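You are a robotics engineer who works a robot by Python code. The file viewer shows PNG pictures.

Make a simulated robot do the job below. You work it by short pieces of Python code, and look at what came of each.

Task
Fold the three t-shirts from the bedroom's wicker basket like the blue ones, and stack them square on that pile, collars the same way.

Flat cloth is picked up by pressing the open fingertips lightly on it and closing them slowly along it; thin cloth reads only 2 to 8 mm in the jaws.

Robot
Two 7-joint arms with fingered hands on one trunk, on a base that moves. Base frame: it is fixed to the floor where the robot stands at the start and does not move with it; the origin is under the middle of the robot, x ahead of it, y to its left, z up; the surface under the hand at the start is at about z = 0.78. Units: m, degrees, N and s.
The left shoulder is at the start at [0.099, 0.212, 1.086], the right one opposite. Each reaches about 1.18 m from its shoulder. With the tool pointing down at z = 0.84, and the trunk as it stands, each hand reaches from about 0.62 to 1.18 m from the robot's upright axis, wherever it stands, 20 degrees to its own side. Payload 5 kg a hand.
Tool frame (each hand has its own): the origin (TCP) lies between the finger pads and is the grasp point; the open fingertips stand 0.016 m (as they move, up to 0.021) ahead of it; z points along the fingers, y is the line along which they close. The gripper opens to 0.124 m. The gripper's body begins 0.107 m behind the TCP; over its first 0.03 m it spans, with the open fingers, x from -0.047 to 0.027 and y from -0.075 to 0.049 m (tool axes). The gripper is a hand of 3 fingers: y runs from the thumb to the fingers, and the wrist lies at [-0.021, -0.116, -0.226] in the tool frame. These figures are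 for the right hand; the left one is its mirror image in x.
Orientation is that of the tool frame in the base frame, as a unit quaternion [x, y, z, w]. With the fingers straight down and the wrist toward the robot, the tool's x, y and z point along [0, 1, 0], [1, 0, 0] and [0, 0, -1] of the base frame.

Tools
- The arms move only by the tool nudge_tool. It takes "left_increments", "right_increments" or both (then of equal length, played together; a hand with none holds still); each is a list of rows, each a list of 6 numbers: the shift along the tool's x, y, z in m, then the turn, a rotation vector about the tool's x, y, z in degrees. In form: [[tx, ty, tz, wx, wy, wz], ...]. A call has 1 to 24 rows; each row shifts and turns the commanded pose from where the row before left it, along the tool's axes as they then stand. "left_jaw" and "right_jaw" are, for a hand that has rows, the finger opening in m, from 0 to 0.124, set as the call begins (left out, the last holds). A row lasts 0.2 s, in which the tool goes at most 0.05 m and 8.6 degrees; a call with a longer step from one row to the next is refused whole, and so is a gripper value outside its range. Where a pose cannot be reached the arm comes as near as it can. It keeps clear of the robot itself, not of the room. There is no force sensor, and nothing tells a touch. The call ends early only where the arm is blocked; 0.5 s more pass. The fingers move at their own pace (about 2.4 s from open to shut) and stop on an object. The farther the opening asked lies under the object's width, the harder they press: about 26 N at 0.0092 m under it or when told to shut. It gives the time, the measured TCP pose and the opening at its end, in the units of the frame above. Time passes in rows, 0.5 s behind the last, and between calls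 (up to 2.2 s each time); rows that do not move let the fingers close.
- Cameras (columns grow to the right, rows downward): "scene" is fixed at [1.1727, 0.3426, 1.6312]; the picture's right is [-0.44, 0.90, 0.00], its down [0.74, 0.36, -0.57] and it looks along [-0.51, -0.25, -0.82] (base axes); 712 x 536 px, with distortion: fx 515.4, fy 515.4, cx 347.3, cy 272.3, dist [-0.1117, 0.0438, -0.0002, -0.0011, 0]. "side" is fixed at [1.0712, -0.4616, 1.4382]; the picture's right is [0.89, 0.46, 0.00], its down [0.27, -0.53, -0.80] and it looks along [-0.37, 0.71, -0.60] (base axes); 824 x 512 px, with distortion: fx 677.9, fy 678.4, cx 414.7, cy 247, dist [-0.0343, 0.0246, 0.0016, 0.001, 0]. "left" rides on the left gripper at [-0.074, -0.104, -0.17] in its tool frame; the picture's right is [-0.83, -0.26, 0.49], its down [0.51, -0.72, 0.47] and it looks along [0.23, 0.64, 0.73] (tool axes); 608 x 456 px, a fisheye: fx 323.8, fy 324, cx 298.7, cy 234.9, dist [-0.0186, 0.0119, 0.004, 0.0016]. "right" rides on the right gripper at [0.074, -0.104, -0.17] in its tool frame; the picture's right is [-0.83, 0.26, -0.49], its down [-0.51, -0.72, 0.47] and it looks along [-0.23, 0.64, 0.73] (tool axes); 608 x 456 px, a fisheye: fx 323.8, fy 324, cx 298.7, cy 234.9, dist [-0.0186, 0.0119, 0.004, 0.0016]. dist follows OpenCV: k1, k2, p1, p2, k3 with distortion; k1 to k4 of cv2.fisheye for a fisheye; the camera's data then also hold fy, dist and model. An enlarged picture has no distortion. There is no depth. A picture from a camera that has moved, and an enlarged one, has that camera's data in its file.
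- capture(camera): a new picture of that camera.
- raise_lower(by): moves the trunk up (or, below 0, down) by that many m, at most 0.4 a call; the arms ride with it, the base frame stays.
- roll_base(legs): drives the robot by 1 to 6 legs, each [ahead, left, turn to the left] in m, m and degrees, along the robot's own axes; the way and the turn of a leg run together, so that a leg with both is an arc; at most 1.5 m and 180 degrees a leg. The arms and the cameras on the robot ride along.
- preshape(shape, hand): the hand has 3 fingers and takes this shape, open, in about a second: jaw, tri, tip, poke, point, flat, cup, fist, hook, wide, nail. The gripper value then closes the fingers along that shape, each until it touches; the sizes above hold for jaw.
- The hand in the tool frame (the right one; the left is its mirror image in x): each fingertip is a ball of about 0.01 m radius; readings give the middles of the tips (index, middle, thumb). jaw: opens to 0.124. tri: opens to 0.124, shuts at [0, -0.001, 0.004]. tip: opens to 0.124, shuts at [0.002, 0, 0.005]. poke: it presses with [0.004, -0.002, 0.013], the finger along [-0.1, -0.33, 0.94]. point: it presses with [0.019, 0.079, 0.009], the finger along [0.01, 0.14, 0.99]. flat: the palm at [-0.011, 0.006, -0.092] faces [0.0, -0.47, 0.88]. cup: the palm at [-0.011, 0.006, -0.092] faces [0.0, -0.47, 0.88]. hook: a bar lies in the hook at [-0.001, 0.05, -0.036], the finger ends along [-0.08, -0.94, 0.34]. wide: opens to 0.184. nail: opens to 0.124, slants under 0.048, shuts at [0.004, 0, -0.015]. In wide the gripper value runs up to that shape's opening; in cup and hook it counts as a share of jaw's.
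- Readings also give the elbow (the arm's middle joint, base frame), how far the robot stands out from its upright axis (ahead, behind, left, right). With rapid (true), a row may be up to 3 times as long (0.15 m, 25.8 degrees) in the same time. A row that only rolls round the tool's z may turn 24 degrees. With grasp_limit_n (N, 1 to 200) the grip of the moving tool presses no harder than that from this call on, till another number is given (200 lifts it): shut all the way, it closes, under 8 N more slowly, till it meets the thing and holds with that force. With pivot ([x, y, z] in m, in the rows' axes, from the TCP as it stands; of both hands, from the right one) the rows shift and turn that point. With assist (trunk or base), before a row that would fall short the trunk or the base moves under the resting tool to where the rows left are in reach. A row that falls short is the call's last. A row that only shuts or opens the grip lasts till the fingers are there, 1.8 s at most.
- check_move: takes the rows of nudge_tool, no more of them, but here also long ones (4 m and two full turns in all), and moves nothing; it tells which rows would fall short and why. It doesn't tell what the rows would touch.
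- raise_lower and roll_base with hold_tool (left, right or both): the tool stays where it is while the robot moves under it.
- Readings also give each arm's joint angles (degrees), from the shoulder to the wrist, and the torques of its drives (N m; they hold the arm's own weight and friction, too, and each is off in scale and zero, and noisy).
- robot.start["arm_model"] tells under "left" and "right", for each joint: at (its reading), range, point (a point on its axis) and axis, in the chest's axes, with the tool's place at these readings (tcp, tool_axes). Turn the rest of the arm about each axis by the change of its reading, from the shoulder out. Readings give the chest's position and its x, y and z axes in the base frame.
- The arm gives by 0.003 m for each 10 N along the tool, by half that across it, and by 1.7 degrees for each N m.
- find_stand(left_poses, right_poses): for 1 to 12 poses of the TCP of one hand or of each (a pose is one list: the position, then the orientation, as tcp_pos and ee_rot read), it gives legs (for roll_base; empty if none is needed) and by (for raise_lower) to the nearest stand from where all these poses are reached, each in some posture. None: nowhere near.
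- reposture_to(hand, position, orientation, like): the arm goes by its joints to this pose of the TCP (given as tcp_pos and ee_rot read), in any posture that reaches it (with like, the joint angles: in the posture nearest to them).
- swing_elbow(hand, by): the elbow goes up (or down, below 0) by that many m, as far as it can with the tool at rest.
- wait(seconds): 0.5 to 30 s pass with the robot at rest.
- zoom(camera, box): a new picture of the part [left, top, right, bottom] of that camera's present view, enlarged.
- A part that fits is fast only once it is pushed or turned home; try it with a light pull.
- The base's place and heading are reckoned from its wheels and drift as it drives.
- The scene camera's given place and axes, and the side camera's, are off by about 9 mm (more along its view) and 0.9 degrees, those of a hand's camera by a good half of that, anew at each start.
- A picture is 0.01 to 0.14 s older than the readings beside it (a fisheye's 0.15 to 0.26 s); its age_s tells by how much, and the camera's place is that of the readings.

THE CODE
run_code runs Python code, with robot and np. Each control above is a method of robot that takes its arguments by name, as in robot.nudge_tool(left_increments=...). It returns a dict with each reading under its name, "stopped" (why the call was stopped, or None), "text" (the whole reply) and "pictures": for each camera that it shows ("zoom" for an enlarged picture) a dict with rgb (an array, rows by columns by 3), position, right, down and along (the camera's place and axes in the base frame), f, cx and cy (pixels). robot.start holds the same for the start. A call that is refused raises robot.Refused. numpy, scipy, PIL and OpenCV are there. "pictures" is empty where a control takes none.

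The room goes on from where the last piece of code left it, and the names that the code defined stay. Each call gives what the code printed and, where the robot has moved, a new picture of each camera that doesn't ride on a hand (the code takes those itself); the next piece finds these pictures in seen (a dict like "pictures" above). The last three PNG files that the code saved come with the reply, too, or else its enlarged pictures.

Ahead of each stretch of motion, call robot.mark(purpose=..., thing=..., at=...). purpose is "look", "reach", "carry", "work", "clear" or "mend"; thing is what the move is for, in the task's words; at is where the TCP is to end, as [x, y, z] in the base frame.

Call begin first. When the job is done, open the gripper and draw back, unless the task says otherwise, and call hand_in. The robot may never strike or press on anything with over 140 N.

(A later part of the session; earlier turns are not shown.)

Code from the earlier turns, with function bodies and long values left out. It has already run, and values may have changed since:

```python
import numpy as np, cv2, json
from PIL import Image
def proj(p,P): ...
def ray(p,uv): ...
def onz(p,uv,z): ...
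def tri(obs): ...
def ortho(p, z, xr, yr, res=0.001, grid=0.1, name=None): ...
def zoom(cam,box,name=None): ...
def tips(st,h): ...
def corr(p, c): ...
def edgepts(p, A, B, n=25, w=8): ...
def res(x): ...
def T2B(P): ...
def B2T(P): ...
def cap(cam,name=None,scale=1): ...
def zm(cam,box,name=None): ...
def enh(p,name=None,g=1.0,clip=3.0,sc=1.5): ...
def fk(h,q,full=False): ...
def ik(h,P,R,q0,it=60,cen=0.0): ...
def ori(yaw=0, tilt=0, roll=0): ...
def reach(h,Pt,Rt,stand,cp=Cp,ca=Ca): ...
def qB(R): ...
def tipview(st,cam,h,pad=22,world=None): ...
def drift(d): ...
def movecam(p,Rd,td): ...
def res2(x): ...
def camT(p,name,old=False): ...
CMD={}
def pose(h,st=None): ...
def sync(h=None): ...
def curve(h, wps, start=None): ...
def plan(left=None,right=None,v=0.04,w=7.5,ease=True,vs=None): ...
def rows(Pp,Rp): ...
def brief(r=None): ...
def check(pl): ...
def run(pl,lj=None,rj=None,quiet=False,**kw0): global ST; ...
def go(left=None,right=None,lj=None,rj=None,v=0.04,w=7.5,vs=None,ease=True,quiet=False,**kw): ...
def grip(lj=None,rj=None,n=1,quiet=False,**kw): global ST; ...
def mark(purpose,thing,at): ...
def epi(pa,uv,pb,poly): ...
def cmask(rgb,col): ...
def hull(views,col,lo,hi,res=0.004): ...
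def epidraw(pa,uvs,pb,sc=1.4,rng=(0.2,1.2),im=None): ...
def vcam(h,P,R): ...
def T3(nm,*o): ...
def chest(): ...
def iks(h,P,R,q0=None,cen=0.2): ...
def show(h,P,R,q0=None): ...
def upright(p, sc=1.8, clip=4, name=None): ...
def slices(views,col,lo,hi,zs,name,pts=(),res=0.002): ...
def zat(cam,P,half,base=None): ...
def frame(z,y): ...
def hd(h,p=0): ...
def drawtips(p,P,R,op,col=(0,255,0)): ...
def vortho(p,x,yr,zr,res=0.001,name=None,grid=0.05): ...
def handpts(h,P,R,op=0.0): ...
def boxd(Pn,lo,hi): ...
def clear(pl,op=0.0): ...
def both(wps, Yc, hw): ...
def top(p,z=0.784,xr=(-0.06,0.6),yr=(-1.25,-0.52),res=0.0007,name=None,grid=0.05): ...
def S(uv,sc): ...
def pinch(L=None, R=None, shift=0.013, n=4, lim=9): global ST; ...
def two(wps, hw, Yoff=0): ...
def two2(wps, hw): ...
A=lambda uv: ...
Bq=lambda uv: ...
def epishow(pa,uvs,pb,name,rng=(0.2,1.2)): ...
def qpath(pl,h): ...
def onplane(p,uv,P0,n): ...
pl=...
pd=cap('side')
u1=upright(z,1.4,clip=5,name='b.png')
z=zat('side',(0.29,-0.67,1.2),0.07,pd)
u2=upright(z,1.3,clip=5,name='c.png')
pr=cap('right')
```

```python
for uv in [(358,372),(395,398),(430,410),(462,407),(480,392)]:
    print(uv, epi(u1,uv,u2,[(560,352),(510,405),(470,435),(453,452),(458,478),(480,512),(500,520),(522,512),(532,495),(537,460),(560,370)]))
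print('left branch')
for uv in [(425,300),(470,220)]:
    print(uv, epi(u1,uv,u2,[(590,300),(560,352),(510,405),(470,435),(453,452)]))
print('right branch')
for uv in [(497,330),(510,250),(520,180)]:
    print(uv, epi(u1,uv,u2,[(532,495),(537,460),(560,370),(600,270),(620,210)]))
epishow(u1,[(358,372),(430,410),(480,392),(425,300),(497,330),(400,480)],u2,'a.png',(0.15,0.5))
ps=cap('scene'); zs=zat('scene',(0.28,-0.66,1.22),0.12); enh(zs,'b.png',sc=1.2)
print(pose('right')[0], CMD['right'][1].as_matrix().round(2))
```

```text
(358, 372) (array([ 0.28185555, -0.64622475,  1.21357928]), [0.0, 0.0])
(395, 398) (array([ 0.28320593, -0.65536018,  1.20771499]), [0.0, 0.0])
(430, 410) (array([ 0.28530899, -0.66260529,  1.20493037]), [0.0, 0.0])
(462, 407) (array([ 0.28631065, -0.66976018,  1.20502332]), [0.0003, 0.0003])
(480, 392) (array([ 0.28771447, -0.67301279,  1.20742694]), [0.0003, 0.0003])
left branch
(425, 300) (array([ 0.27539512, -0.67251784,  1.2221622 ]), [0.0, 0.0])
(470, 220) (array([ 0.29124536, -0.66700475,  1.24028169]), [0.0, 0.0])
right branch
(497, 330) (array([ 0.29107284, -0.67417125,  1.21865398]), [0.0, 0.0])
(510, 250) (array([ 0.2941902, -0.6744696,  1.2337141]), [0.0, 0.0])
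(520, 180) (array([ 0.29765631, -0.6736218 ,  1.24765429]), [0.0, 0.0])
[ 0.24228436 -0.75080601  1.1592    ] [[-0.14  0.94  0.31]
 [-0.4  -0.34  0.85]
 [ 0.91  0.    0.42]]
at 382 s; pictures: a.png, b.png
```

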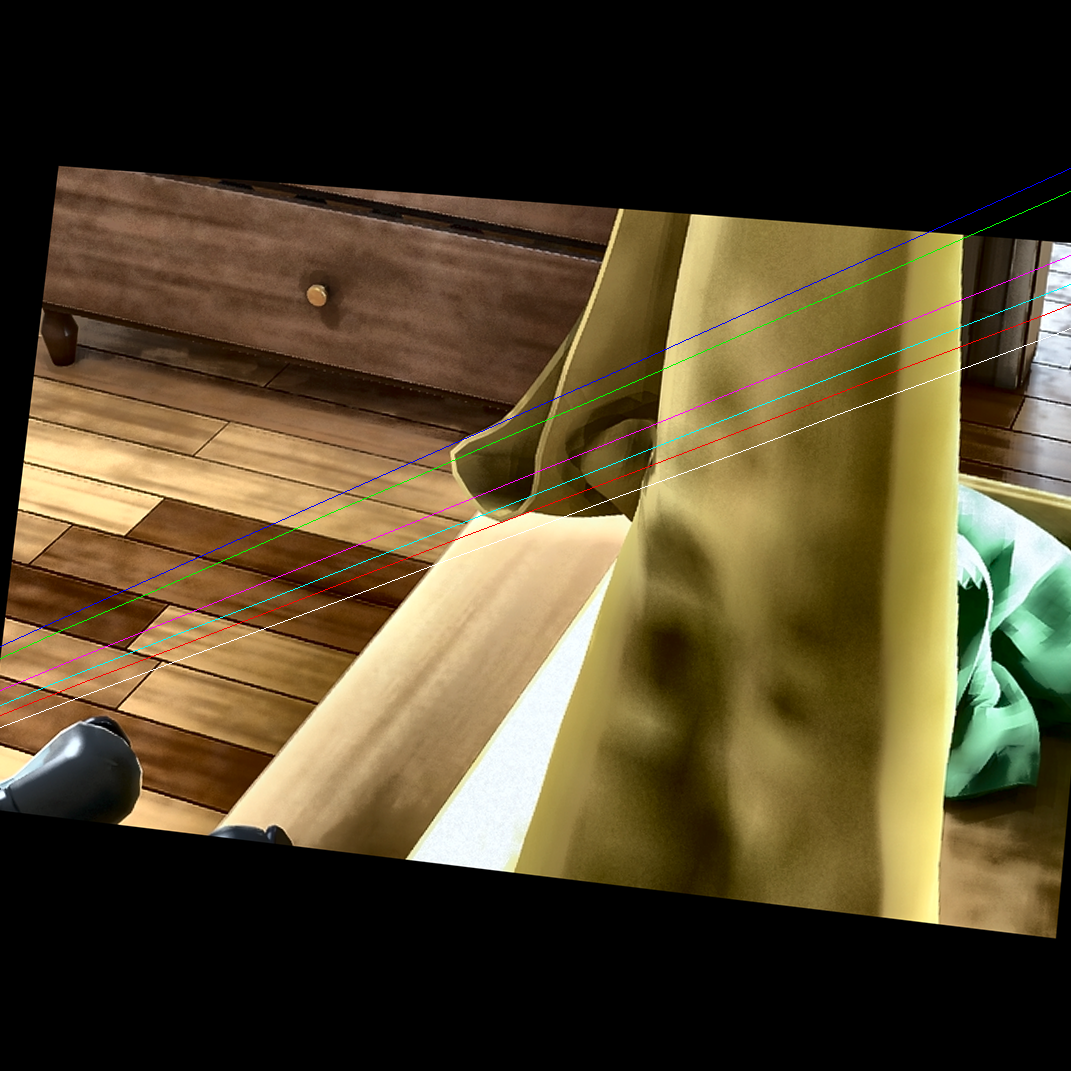

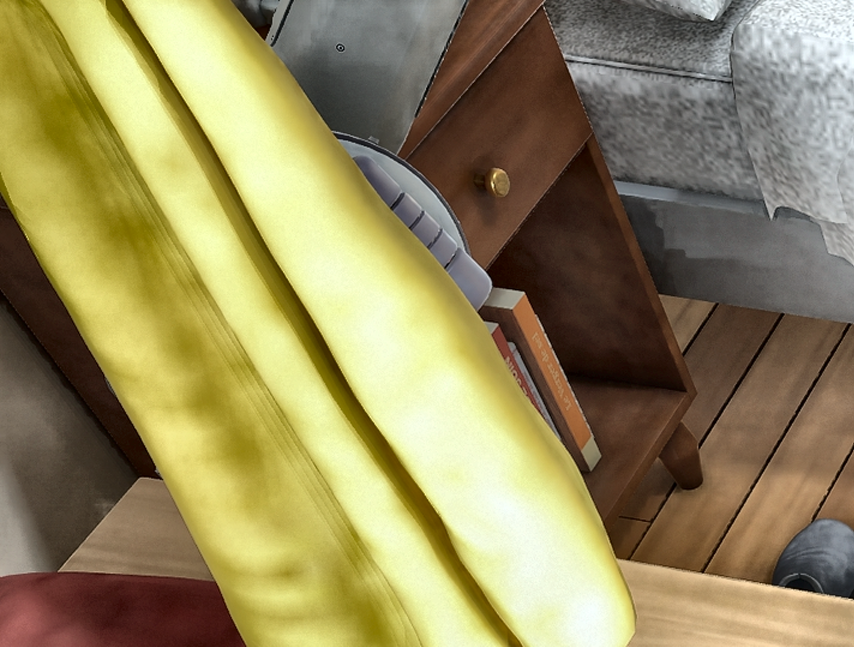

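```python
P0,R0=pose('right')
def onray(pa,uva,pb,uvb):
    X,e=tri([(pa,uva),(pb,uvb)]); d=ray(pa,uva)[0]; return pa['position']+d*((X-pa['position'])@d),e
for a,b in [((358,372),(453,452)),((395,398),(460,480)),((432,410),(482,513)),((464,407),(502,520)),((482,390),(530,500)),((497,330),(537,460)),((520,180),(560,370)),((425,300),(510,408)),((470,220),(552,358))]:
    X,e=onray(u1,a,u2,b); print(a,X.round(3),e,'tool',R0.inv().apply(X-P0).round(3))
print(u1['position'])
pl_=cap('left'); z3=zat('left',(0.28,-0.66,1.22),0.1); u3=upright(z3,1.4,4,'a.png')
print(pl_['position'], proj(u3,np.array([(0.275,-0.665,1.21)])))
```

```text
(358, 372) [ 0.268 -0.663  1.21 ] [0.0008, 0.0008] tool [ 0.008 -0.006  0.104]
(395, 398) [ 0.273 -0.668  1.205] [0.0016, 0.0016] tool [0.005 0.    0.099]
(432, 410) [ 0.278 -0.671  1.203] [0.0003, 0.0003] tool [0.003 0.006 0.097]
(464, 407) [ 0.284 -0.673  1.204] [0.0004, 0.0004] tool [0.004 0.012 0.098]
(482, 390) [ 0.29  -0.672  1.208] [0.0011, 0.0011] tool [0.006 0.017 0.103]
(497, 330) [ 0.292 -0.673  1.219] [0.0011, 0.0011] tool [0.016 0.02  0.107]
(520, 180) [ 0.296 -0.676  1.247] [0.0013, 0.0013] tool [0.042 0.025 0.117]
(425, 300) [ 0.282 -0.665  1.224] [0.001, 0.001] tool [0.019 0.008 0.113]
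(470, 220) [ 0.292 -0.667  1.24 ] [0.0003, 0.0003] tool [0.033 0.018 0.121]
[ 0.08258884 -0.89164711  1.15959402]
[ 0.18514021 -0.58194236  1.54451694] [[589.14967552 433.02151693]]
at 382 s; pictures: a.png
```

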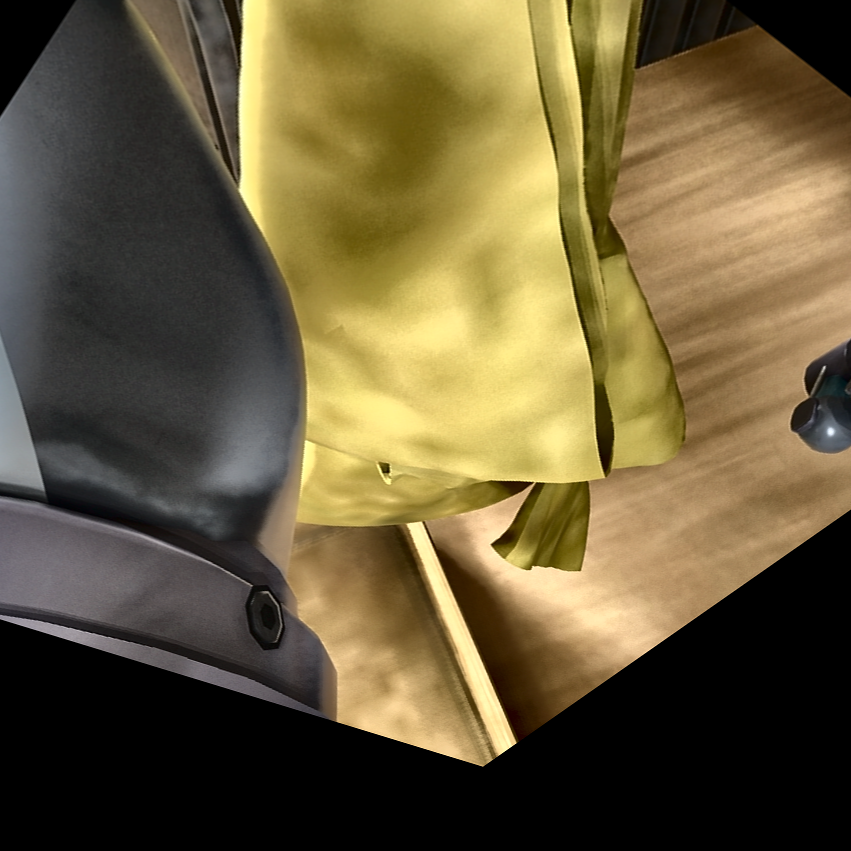

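```python
X,e=tri([(u1,(358,372)),(u2,(453,452)),(u3,(603,477))]); print(X,e)
X2,e=tri([(u1,(358,372)),(u3,(603,477))]); print(X2,e)
for uv in [(560,482),(500,480),(440,475),(390,462)]:
    print(uv,[onz(u3,uv,z).round(3) for z in (1.205,1.19)])
print(epi(u3,(440,475),u1,[(358,372),(335,410),(322,450),(325,520),(345,580)]))
Rp2=frame(hd(72,28),hd(-18)); A=np.array([0.279,-0.670,1.205])
Pg=A+Rp2.apply([0.011,0.0,0.018])
print(Pg)
pl=plan(right=[(Pg,Rp2)],v=0.03); print(check(pl)); print(qpath(pl,'right'))
```

```text
[ 0.26573058 -0.66326847  1.20991264] [0.0018, 0.002, 0.0028]
[ 0.26454527 -0.66487652  1.2086653 ] [0.0018, 0.0018]
(560, 482) [array([[ 0.267, -0.654,  1.205]]), array([[ 0.271, -0.657,  1.19 ]])]
(500, 480) [array([[ 0.274, -0.64 ,  1.205]]), array([[ 0.277, -0.642,  1.19 ]])]
(440, 475) [array([[ 0.281, -0.626,  1.205]]), array([[ 0.285, -0.628,  1.19 ]])]
(390, 462) [array([[ 0.289, -0.615,  1.205]]), array([[ 0.294, -0.617,  1.19 ]])]
(array([ 0.28671568, -0.62873753,  1.18683521]), [0.0011, 0.0011])
[ 0.2823154  -0.65979624  1.22316291]
check: every row is in reach
right fingertips at the last pose, as now bent (base frame): [[0.873, -0.162, 1.234], [0.874, -0.15, 1.212], [0.822, -0.154, 1.226]]
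{'stopped': None, 'text': 'every row is in reach\nright fingertips at the last pose, as now bent (base frame): [[0.873, -0.162, 1.234], [0.874, -0.15, 1.212], [0.822, -0.154, 1.226]]', 'every row is in reach': '', 'right fingertips at the last pose, as now bent (base frame)': [[0.873, -0.162, 1.234], [0.874, -0.15, 1.212], [0.822, -0.154, 1.226]], 'pictures': {}}
[[  60   33  -37  121  -24  -23  170  -19 -120   86    0]
 [  66   27  -40  117  -23  -25  169  -14 -116   87    0]
 [  71   22  -43  113  -22  -27  168  -11 -112   88    0]]
None
at 382 s; pictures: scene, side
```

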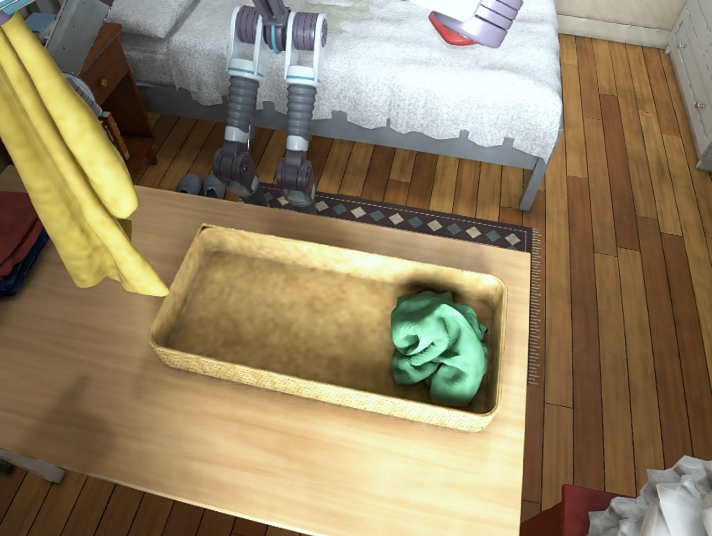

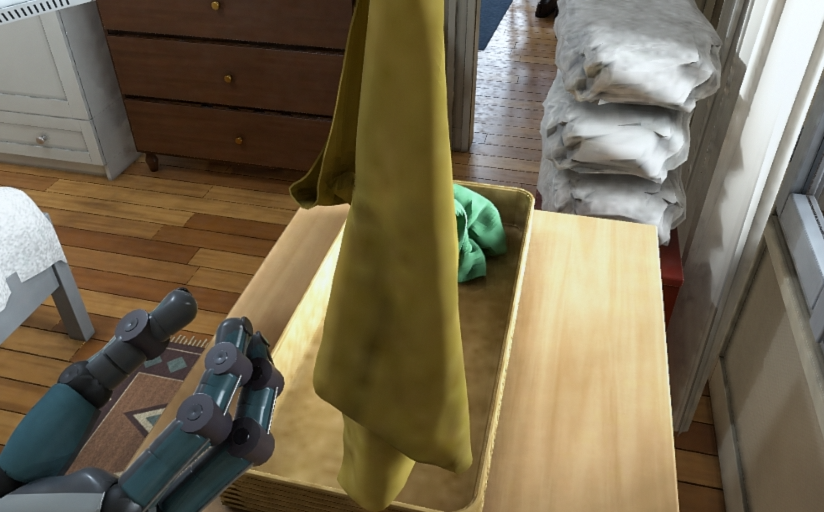

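```python
Pg=np.array([0.2825,-0.6585,1.223])
mark('reach','yellow t-shirt hem corner',Pg)
go(right=[(Pg-Rp2.apply([0,0,0.045]),Rp2),(Pg,Rp2)],rj=0.036,v=0.03)
z1=zat('right',(0.28,-0.665,1.215),0.05); u1=upright(z1,1.2,4,'a.png')
z2=zat('side',(0.28,-0.665,1.215),0.07); u2=upright(z2,1.0,4,'b.png')
z3=zat('left',(0.28,-0.665,1.215),0.07); u3=upright(z3,1.2,4,'c.png')
```

```text
t=384.1 stop=None
 left p=[ 0.3536 -0.6579  1.4298] err=[-1.4  2.1 -0.2] 0.3deg open=0.0000 q=[125  48 -63 105  53 -54 124] el=[-0.08 -0.2   1.25]
 right p=[ 0.2788 -0.6582  1.2237] err=[-3.7  0.3  0.7] 0.3deg open=0.0355 q=[ 65  15 -34 114  -8 -25 145] el=[-0.13 -1.07  0.84]
at 386 s; pictures: scene, side, a.png, b.png, c.png
```

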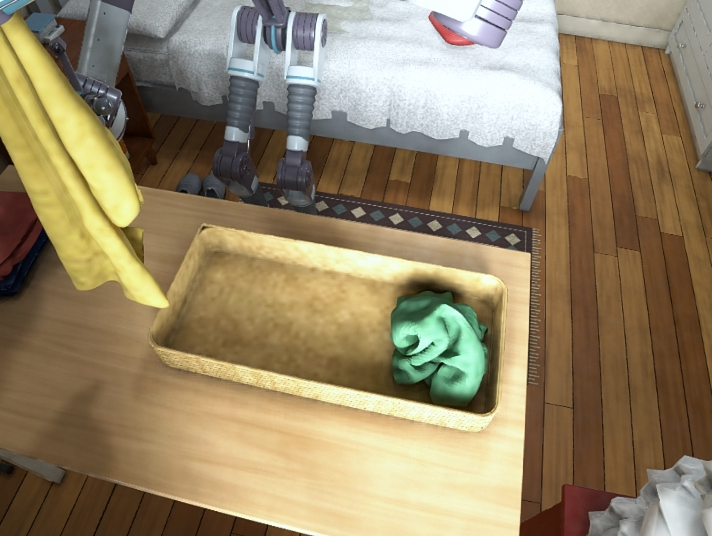

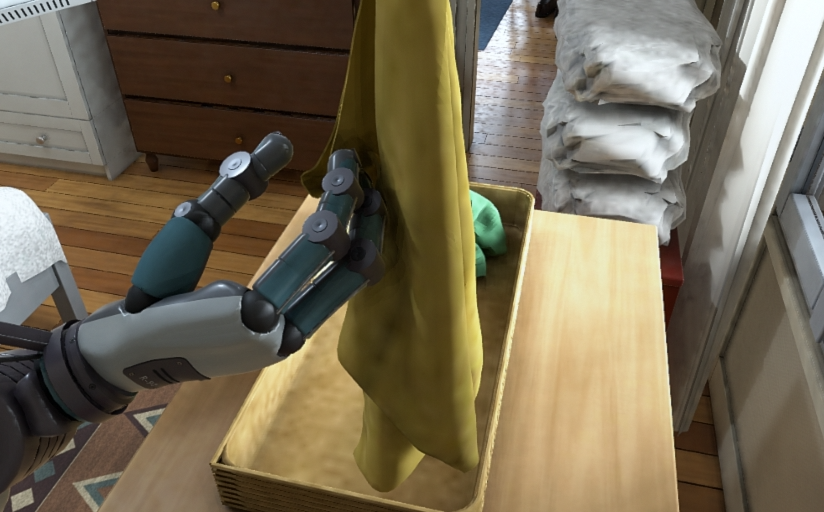

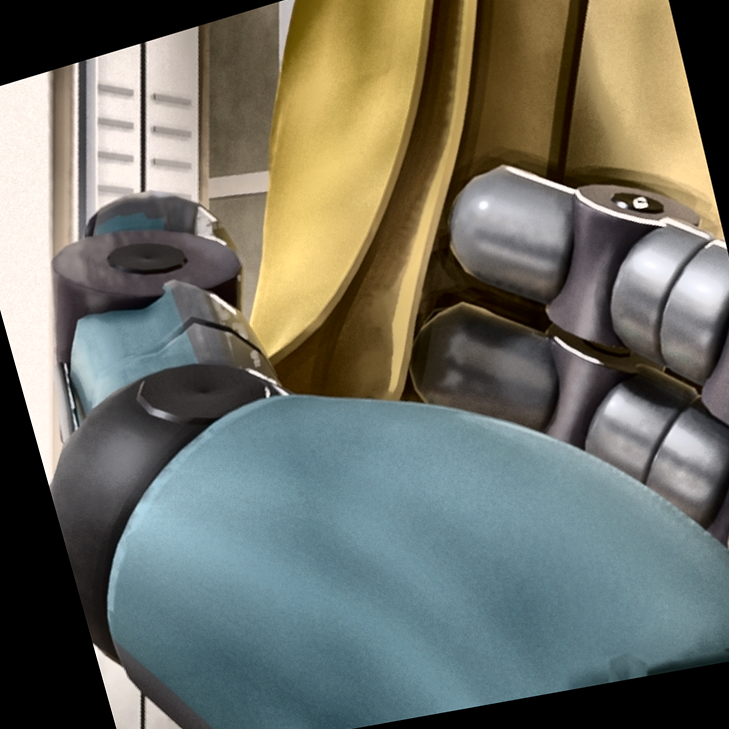

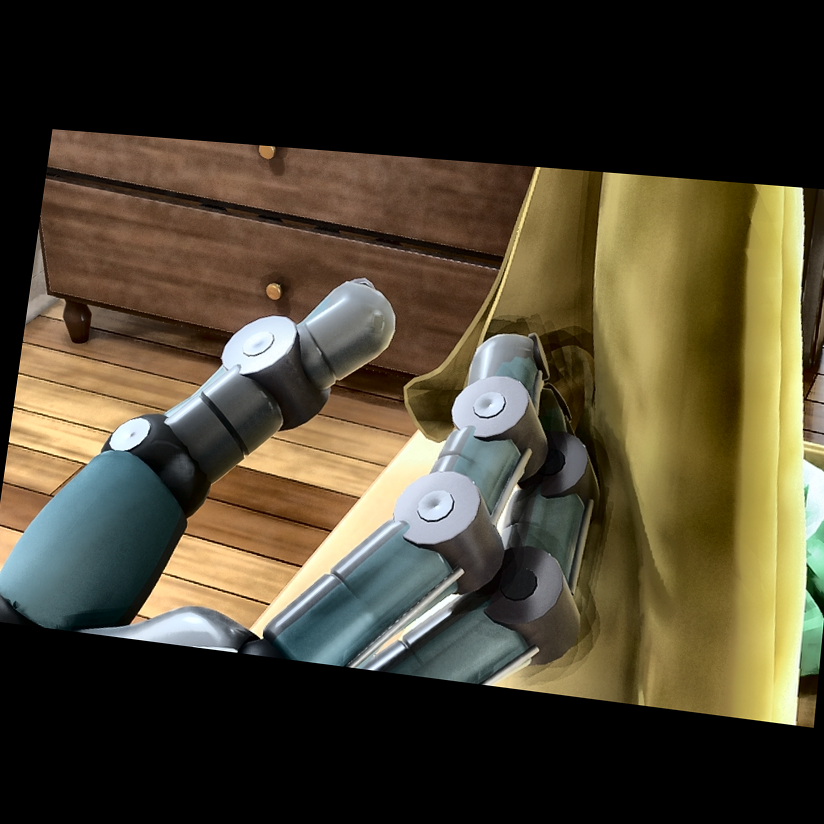

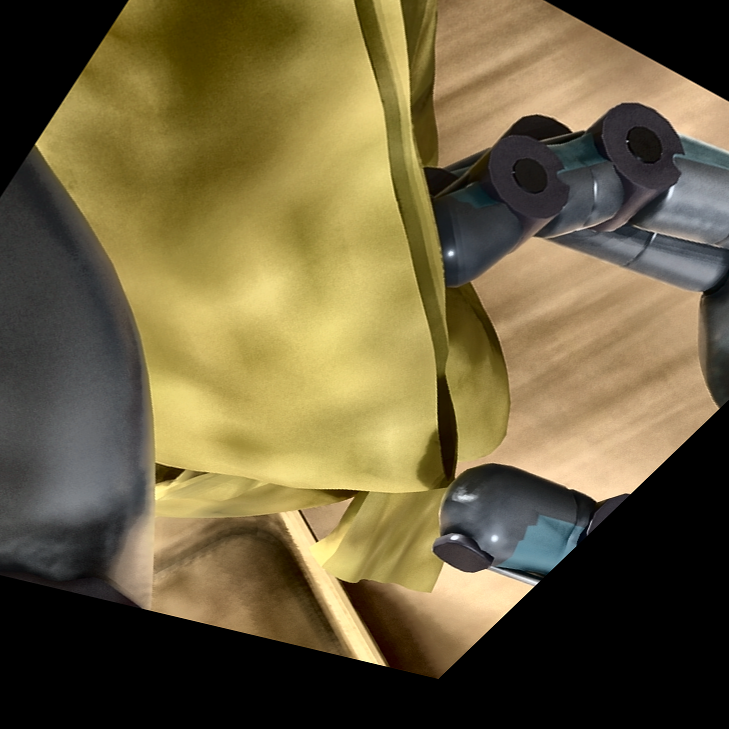

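```python
P0,R0=pose('right')
X,e=tri([(u2,(405,388)),(u3,(448,487))]); print(X,e,R0.inv().apply(X-P0))
for uv in [(330,315),(380,220),(415,100)]:
    r_=epi(u1,uv,u3,[(448,487),(438,440),(436,380),(420,300),(395,180),(360,20)]); print('left br',r_,R0.inv().apply(r_[0]-P0).round(3))
for uv in [(400,395),(420,290),(455,180)]:
    r_=epi(u1,uv,u3,[(452,480),(455,430),(447,370),(437,280),(410,150),(385,20)]); print('right br',r_,R0.inv().apply(r_[0]-P0).round(3))
th=P0+R0.apply([0,-0.028,0.004]); ix=P0+R0.apply([0.009,0.028,0.005])
print(proj(u3,np.array([th,ix])),proj(u2,np.array([th,ix])),proj(u1,np.array([th,ix])))
```

```text
[ 0.26557213 -0.64556679  1.20877397] [0.0024, 0.0024] [-1.69448295e-02 -1.64171562e-02 -2.13338313e-05]
left br (array([ 0.28013703, -0.6530464 ,  1.22020725]), [0.0, 0.0]) [-0.006 -0.     0.003]
left br (array([ 0.28944544, -0.65497486,  1.23529521]), [0.0, 0.0]) [0.007 0.009 0.011]
left br (array([ 0.29732201, -0.65542919,  1.25511057]), [0.0, 0.0]) [0.024 0.017 0.022]
right br (array([ 0.28776106, -0.66060332,  1.20793021]), [0.0, 0.0]) [-0.014  0.009 -0.007]
right br (array([ 0.29199387, -0.66101228,  1.22418444]), [0.0, 0.0]) [-0.     0.013  0.002]
right br (array([ 0.29931545, -0.66209772,  1.24187268]), [0.0, 0.0]) [0.015 0.021 0.011]
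[[475.70678425 506.683049  ]
 [433.98424676 235.45852061]] [[355.6246707  328.87205017]
 [502.97483794 376.5061741 ]] [[163.64296195 273.6091682 ]
 [502.03136391 231.08747951]]
at 386 s; pictures: none, as the robot has not moved
```

```python
Rp3=frame(hd(58,28),hd(-32)); Pg=np.array([0.286,-0.648,1.217])
mark('reach','yellow t-shirt hem corner',Pg)
go(right=[(Pg,Rp3)],rj=0.03,v=0.015,w=6)
z1=zat('right',(0.28,-0.655,1.215),0.05); u1=upright(z1,1.2,4,'a.png')
z2=zat('side',(0.28,-0.655,1.215),0.07); u2=upright(z2,1.0,4,'b.png')
z3=zat('left',(0.28,-0.655,1.215),0.07); u3=upright(z3,1.2,4,'c.png')
```

```text
t=387.8 stop=None
 left p=[ 0.3535 -0.6581  1.4299] err=[-1.5  1.9 -0.1] 0.3deg open=0.0000 q=[124  48 -63 105  53 -54 124] el=[-0.08 -0.2   1.25]
 right p=[ 0.2831 -0.6492  1.2181] err=[-2.9 -1.2  1.1] 0.4deg open=0.0307 q=[ 58   2 -30 115 -26 -32 142] el=[-0.17 -0.96  0.8 ]
at 388 s; pictures: scene, side, a.png, b.png, c.png
```

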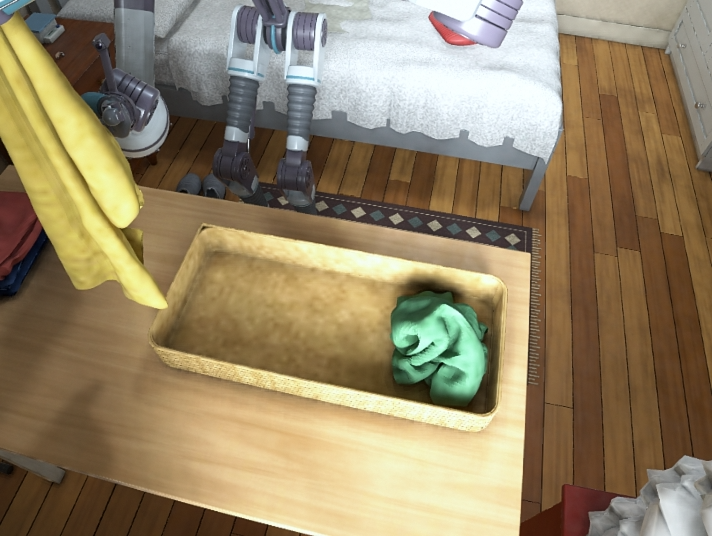

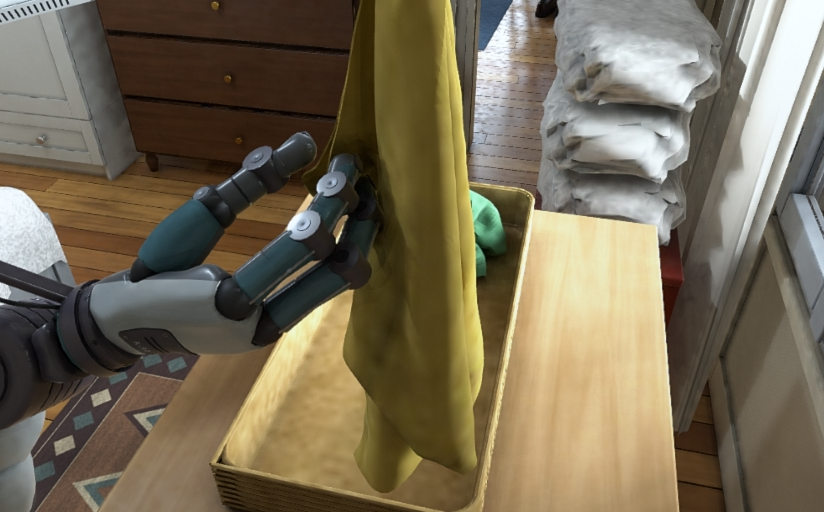

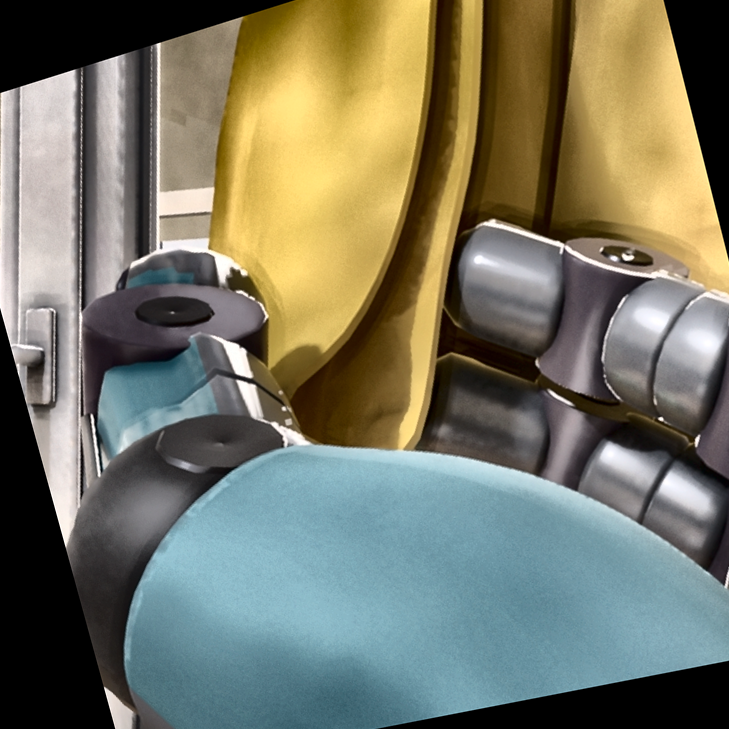

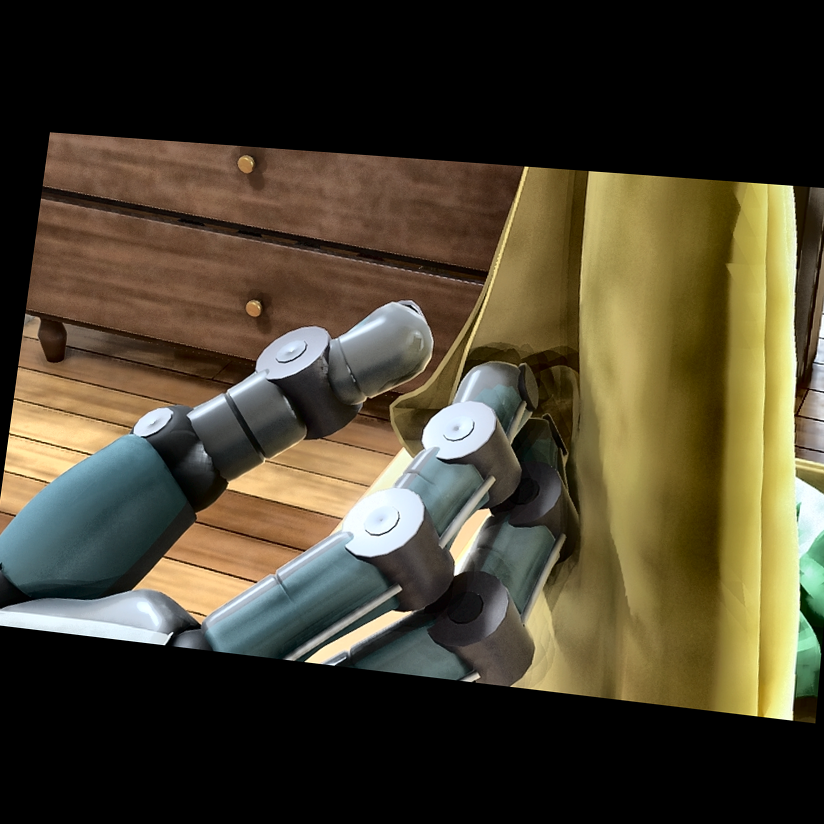

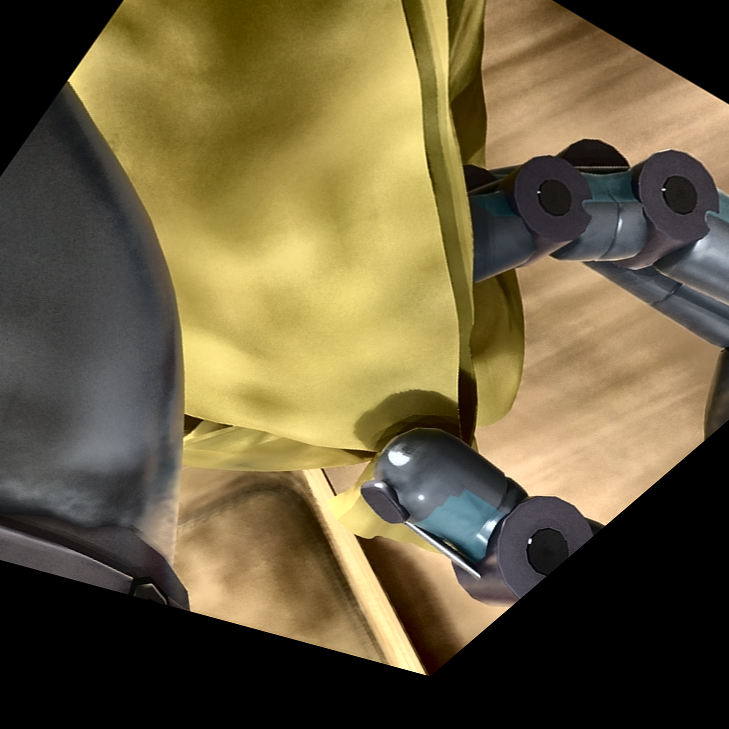

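```python
Pg=np.array([0.2875,-0.644,1.217])
d=Rp3.inv().apply(Pg-CMD['right'][0])
ST=robot.nudge_tool(right_increments=[list(d/2)+[0,0,0]]*2+[[0]*6]*3,right_jaw=0.0,grasp_limit_n=10); CMD['right']=(Pg,Rp3); brief()
z1=zat('right',(0.28,-0.65,1.215),0.05); u1=upright(z1,1.2,4,'a.png')
z2=zat('side',(0.28,-0.65,1.215),0.07); u2=upright(z2,1.0,4,'b.png')
z3=zat('left',(0.28,-0.65,1.215),0.07); u3=upright(z3,1.2,4,'c.png')
```

```text
t=389.4 stop=None
 left p=[ 0.3536 -0.6579  1.4299] err=[-1.4  2.1 -0.1] 0.3deg open=0.0000 q=[124  48 -63 105  53 -54 124] el=[-0.08 -0.2   1.25]
 right p=[ 0.2857 -0.645   1.2189] err=[-1.8 -1.   1.9] 0.4deg open=0.0007 q=[ 58   2 -30 114 -26 -32 142] el=[-0.17 -0.96  0.8 ]
at 391 s; pictures: scene, side, a.png, b.png, c.png
```

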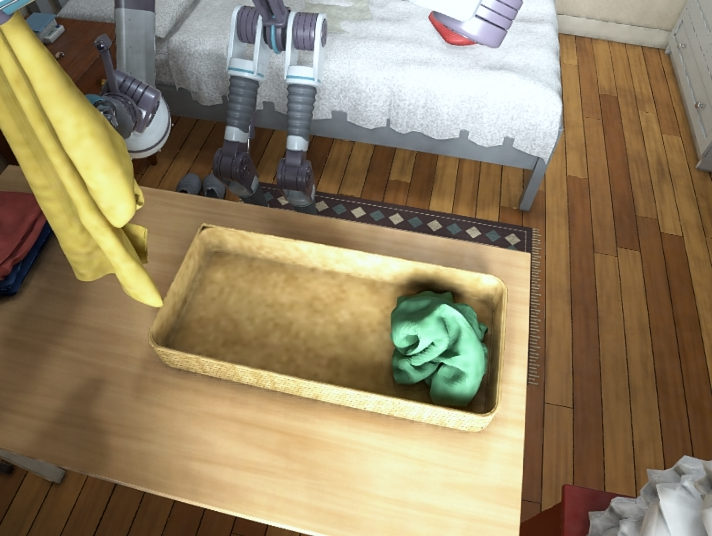

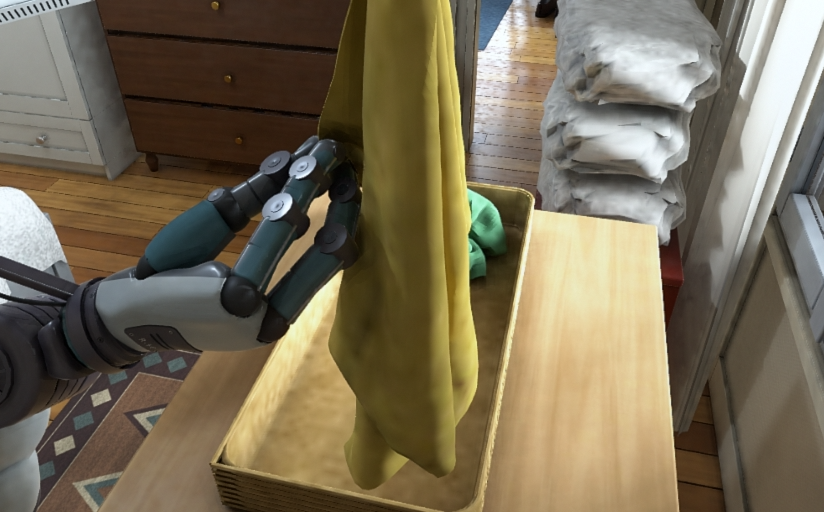

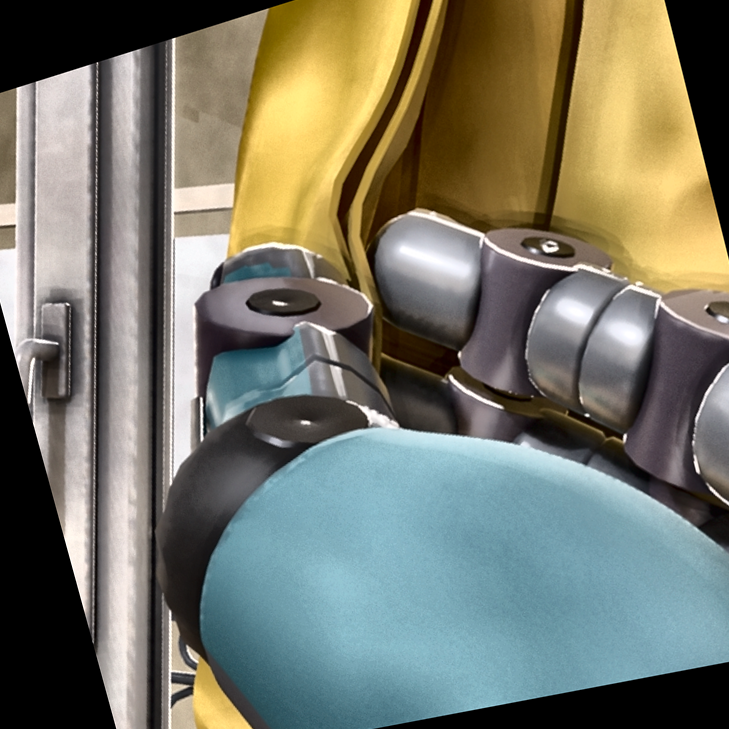

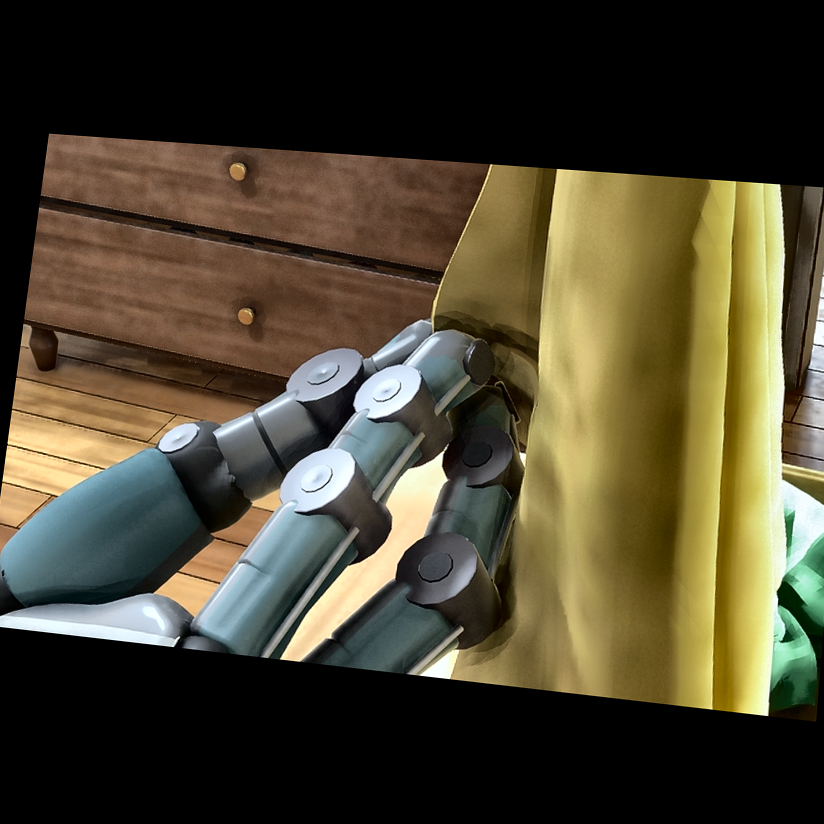

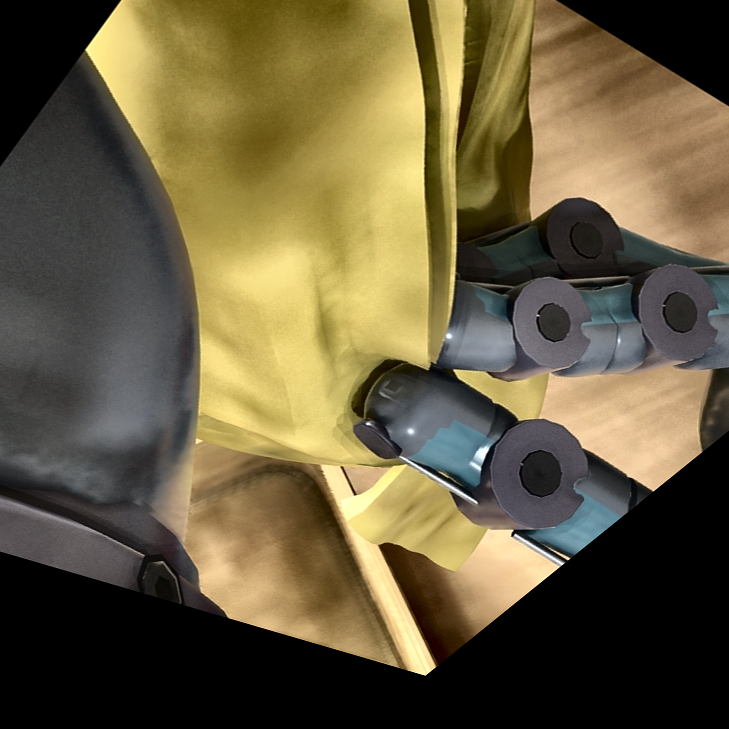

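```python
pl=plan(left=[((0.34,-0.60,1.43),ori(20,0,-76)),((0.32,-0.55,1.41),ori(10,0,-76)),((0.30,-0.53,1.36),ori(0,0,-76))],
        right=[((0.27,-0.72,1.29),frame(hd(68,15),hd(-22))),((0.27,-0.745,1.41),ori(-10,10,78)),((0.28,-0.71,1.485),ori(0,10,58))],v=0.04)
print(np.linalg.norm(pl['left'][0]-pl['right'][0],axis=1).round(3))
r=check(pl); clear(pl); qpath(pl,'right'); qpath(pl,'left')
```

```text
[0.224 0.213 0.203 0.199 0.194 0.191 0.194 0.201 0.206 0.211 0.217 0.22 ]
check: every row is in reach
left fingertips at the last pose, as now bent (base frame): [[0.844, -0.034, 1.366], [0.84, -0.029, 1.342], [0.824, -0.035, 1.358]]
right fingertips at the last pose, as now bent (base frame): [[0.86, -0.2, 1.491], [0.862, -0.212, 1.471], [0.844, -0.206, 1.481]]
left clear: basket 0.476@11 table 0.550 pile 0.673 arm 0.356 ikerr 0.000 end q [110  61 -52  95 116 -45  56]
right clear: basket 0.194@0 table 0.252 pile 0.308 arm 0.066 ikerr 0.000 end q [125  31 -49  97  70 -71  91]
hand-hand 0.154@5
[[  58    2  -30  114  -26  -31  142  -16  -96   80    0]
 [  73   25  -33  122    6  -42  138  -10 -114   90    0]
 [  99   38  -41  119   38  -56  125   -4 -123  109    0]
 [ 119   35  -47  105   64  -67  101   -2 -122  123    0]]
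[[125  48 -63 105  53 -54 124  -8 -20 125   0]
 [123  54 -62 102  71 -45 107 -11 -17 124   0]
 [120  59 -59  99  92 -42  85 -14 -14 122   0]
 [113  61 -54  96 110 -43  64 -16 -13 120   0]]
at 391 s; pictures: scene, side
```

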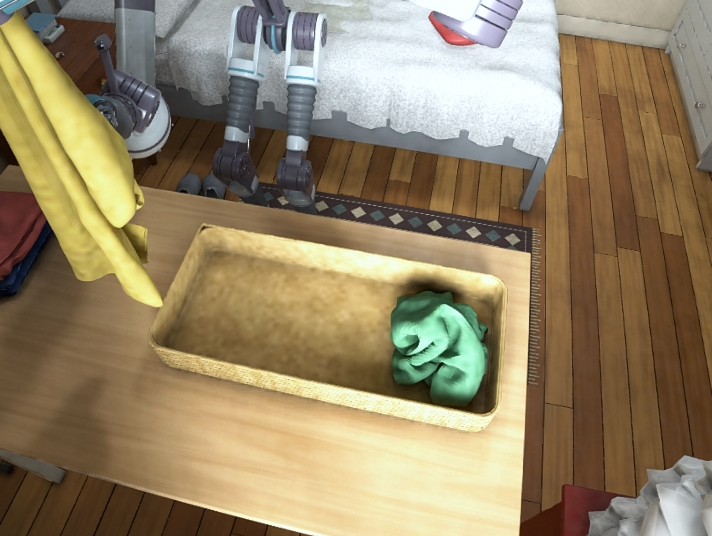

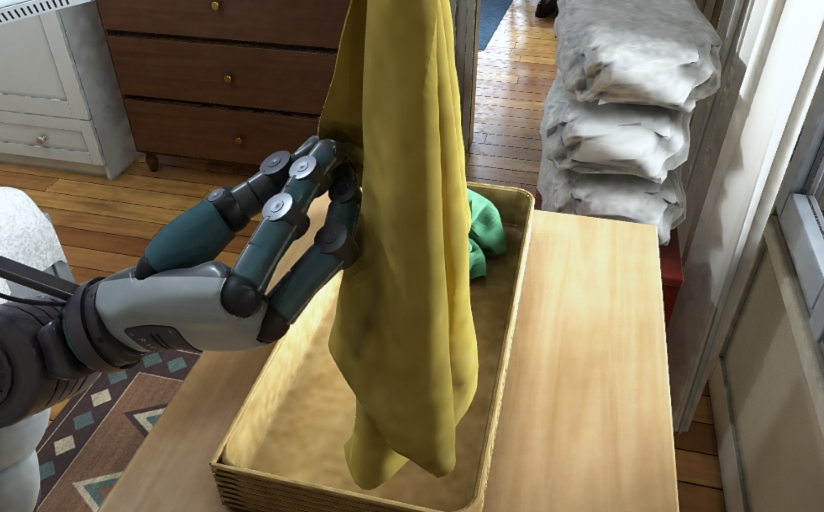

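```python
mark('work','yellow t-shirt',(0.28,-0.71,1.485))
run(pl)
pl_=cap('left'); pr=cap('right'); upright(pl_,1.5,3,'a.png'); upright(pr,1.5,3,'b.png');
```

```text
t=393.4 stop=None
 left p=[ 0.2991 -0.5287  1.3594] err=[-0.9  1.3 -0.6] 0.5deg open=0.0000 q=[109  61 -51  95 116 -45  56] el=[-0.17 -0.13  1.18]
 right p=[ 0.2782 -0.7109  1.486 ] err=[-1.8 -0.9  1. ] 0.2deg open=0.0000 q=[124  30 -46  97  69 -73  91] el=[ 0.   -1.18  1.26]
at 394 s; pictures: scene, side, a.png, b.png
```

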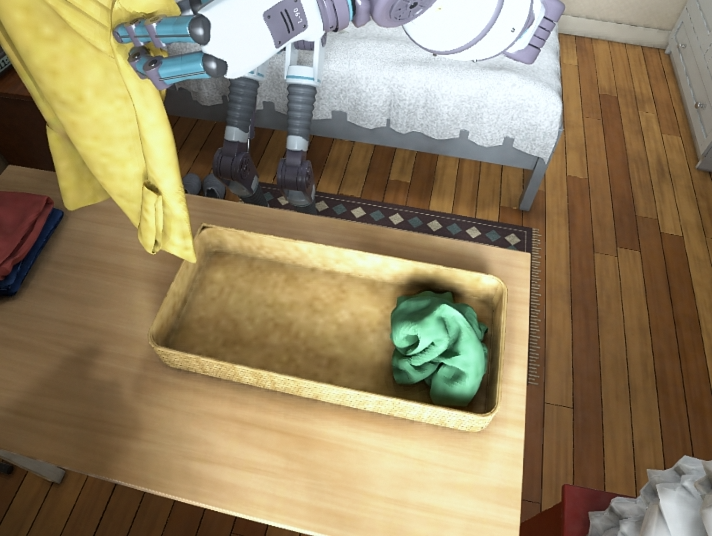

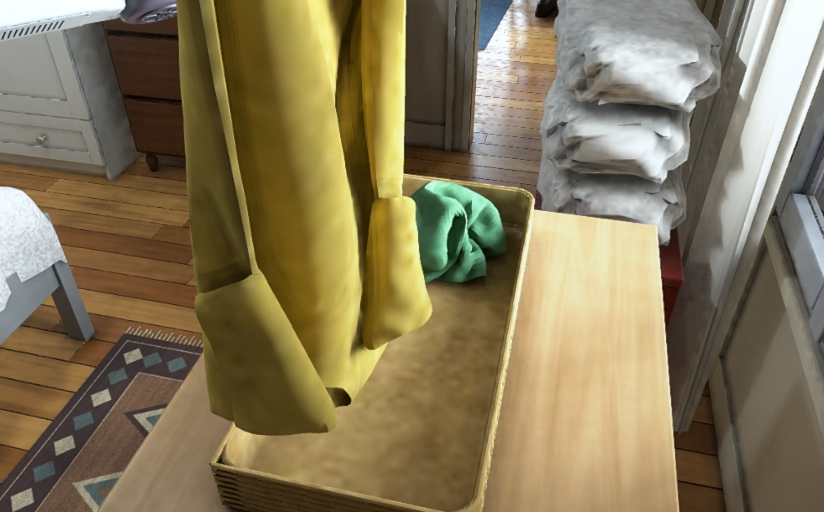

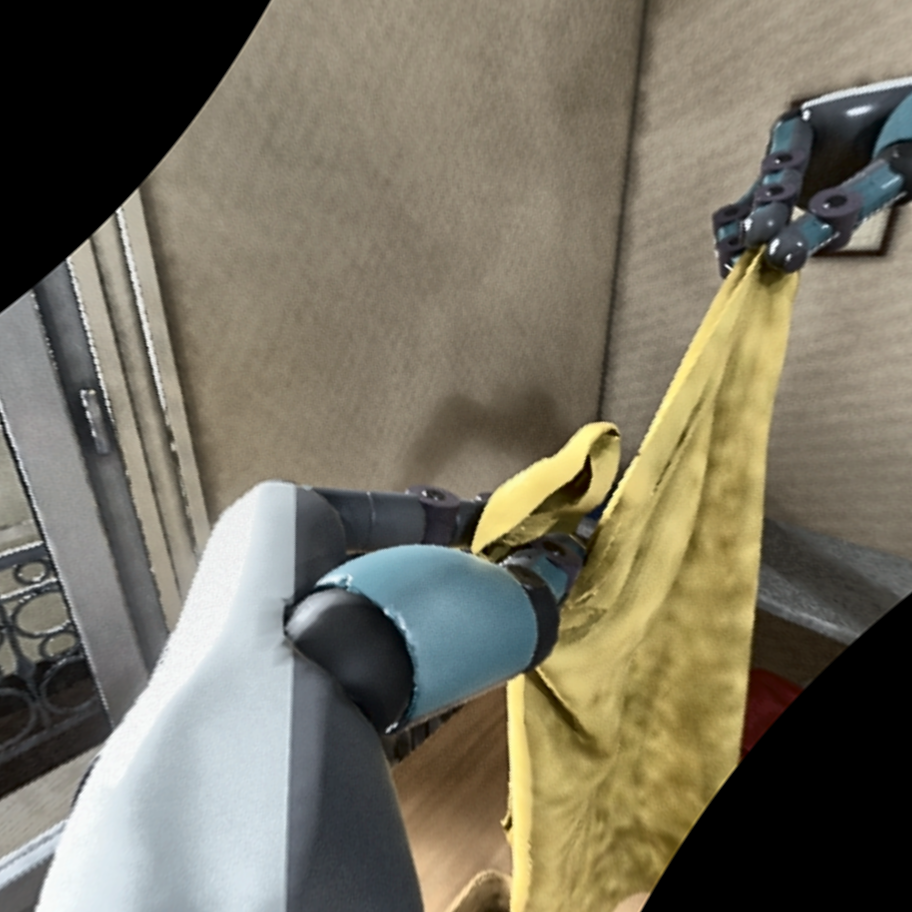

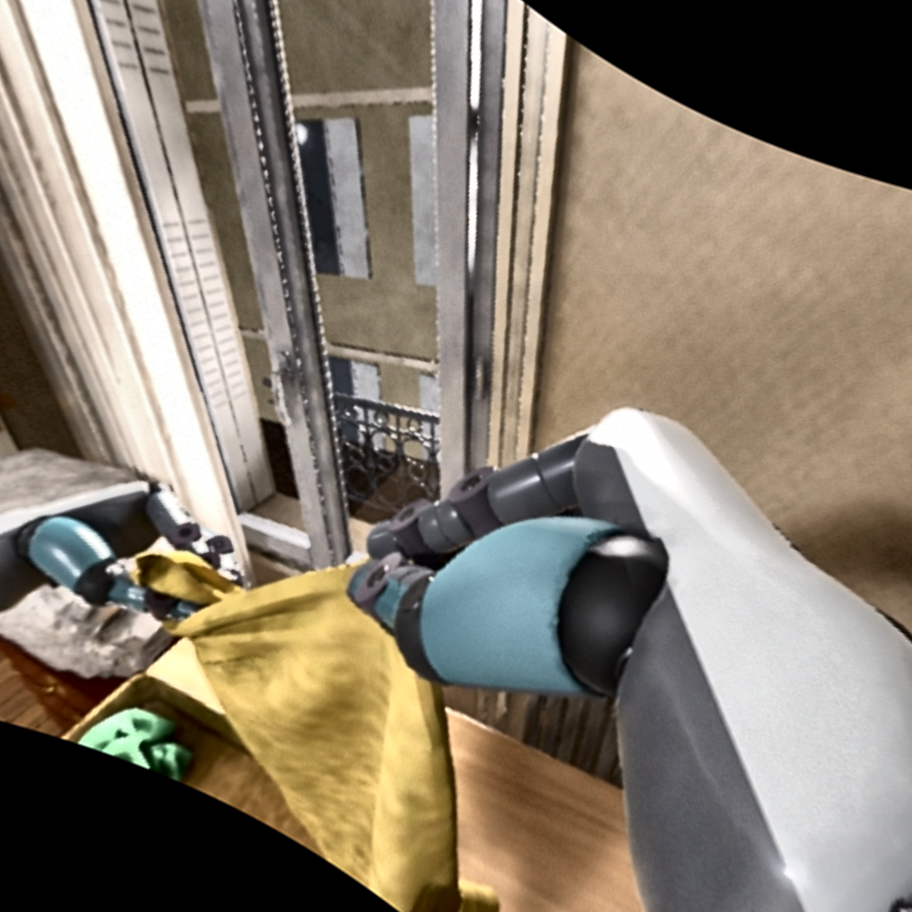

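```python
mark('clear','yellow t-shirt',(0.235,-0.465,1.18))
pl=plan(left=[((0.295,-0.545,1.335),ori(0,0,-70)),((0.28,-0.49,1.32),ori(0,0,-68)),((0.25,-0.455,1.25),ori(0,0,-74)),((0.235,-0.465,1.18),ori(0,0,-78))],vs=[0.007,0.025,0.035,0.035])
print(len(pl['left'][0])); clear(pl,0.06)
run(pl,lj=0.06)
pl_=cap('left'); pr=cap('right'); ul=upright(pl_,1.5,3,'a.png'); ur=upright(pr,1.5,3,'b.png');
```

```text
14
left clear: basket 0.289@13 table 0.366 pile 0.617 arm 0.276 ikerr 0.000 end q [ 83  76 -46 106 138 -32  28]
t=397.3 stop=None
 left p=[ 0.2338 -0.4655  1.1781] err=[-1.2 -0.5 -1.9] 0.4deg open=0.0600 q=[ 82  76 -46 106 138 -32  28] el=[-0.29 -0.08  1.13]
 right p=[ 0.2785 -0.711   1.4865] err=[-1.5 -1.   1.5] 0.2deg open=0.0000 q=[124  30 -46  97  68 -73  91] el=[ 0.   -1.18  1.26]
at 398 s; pictures: scene, side, a.png, b.png
```

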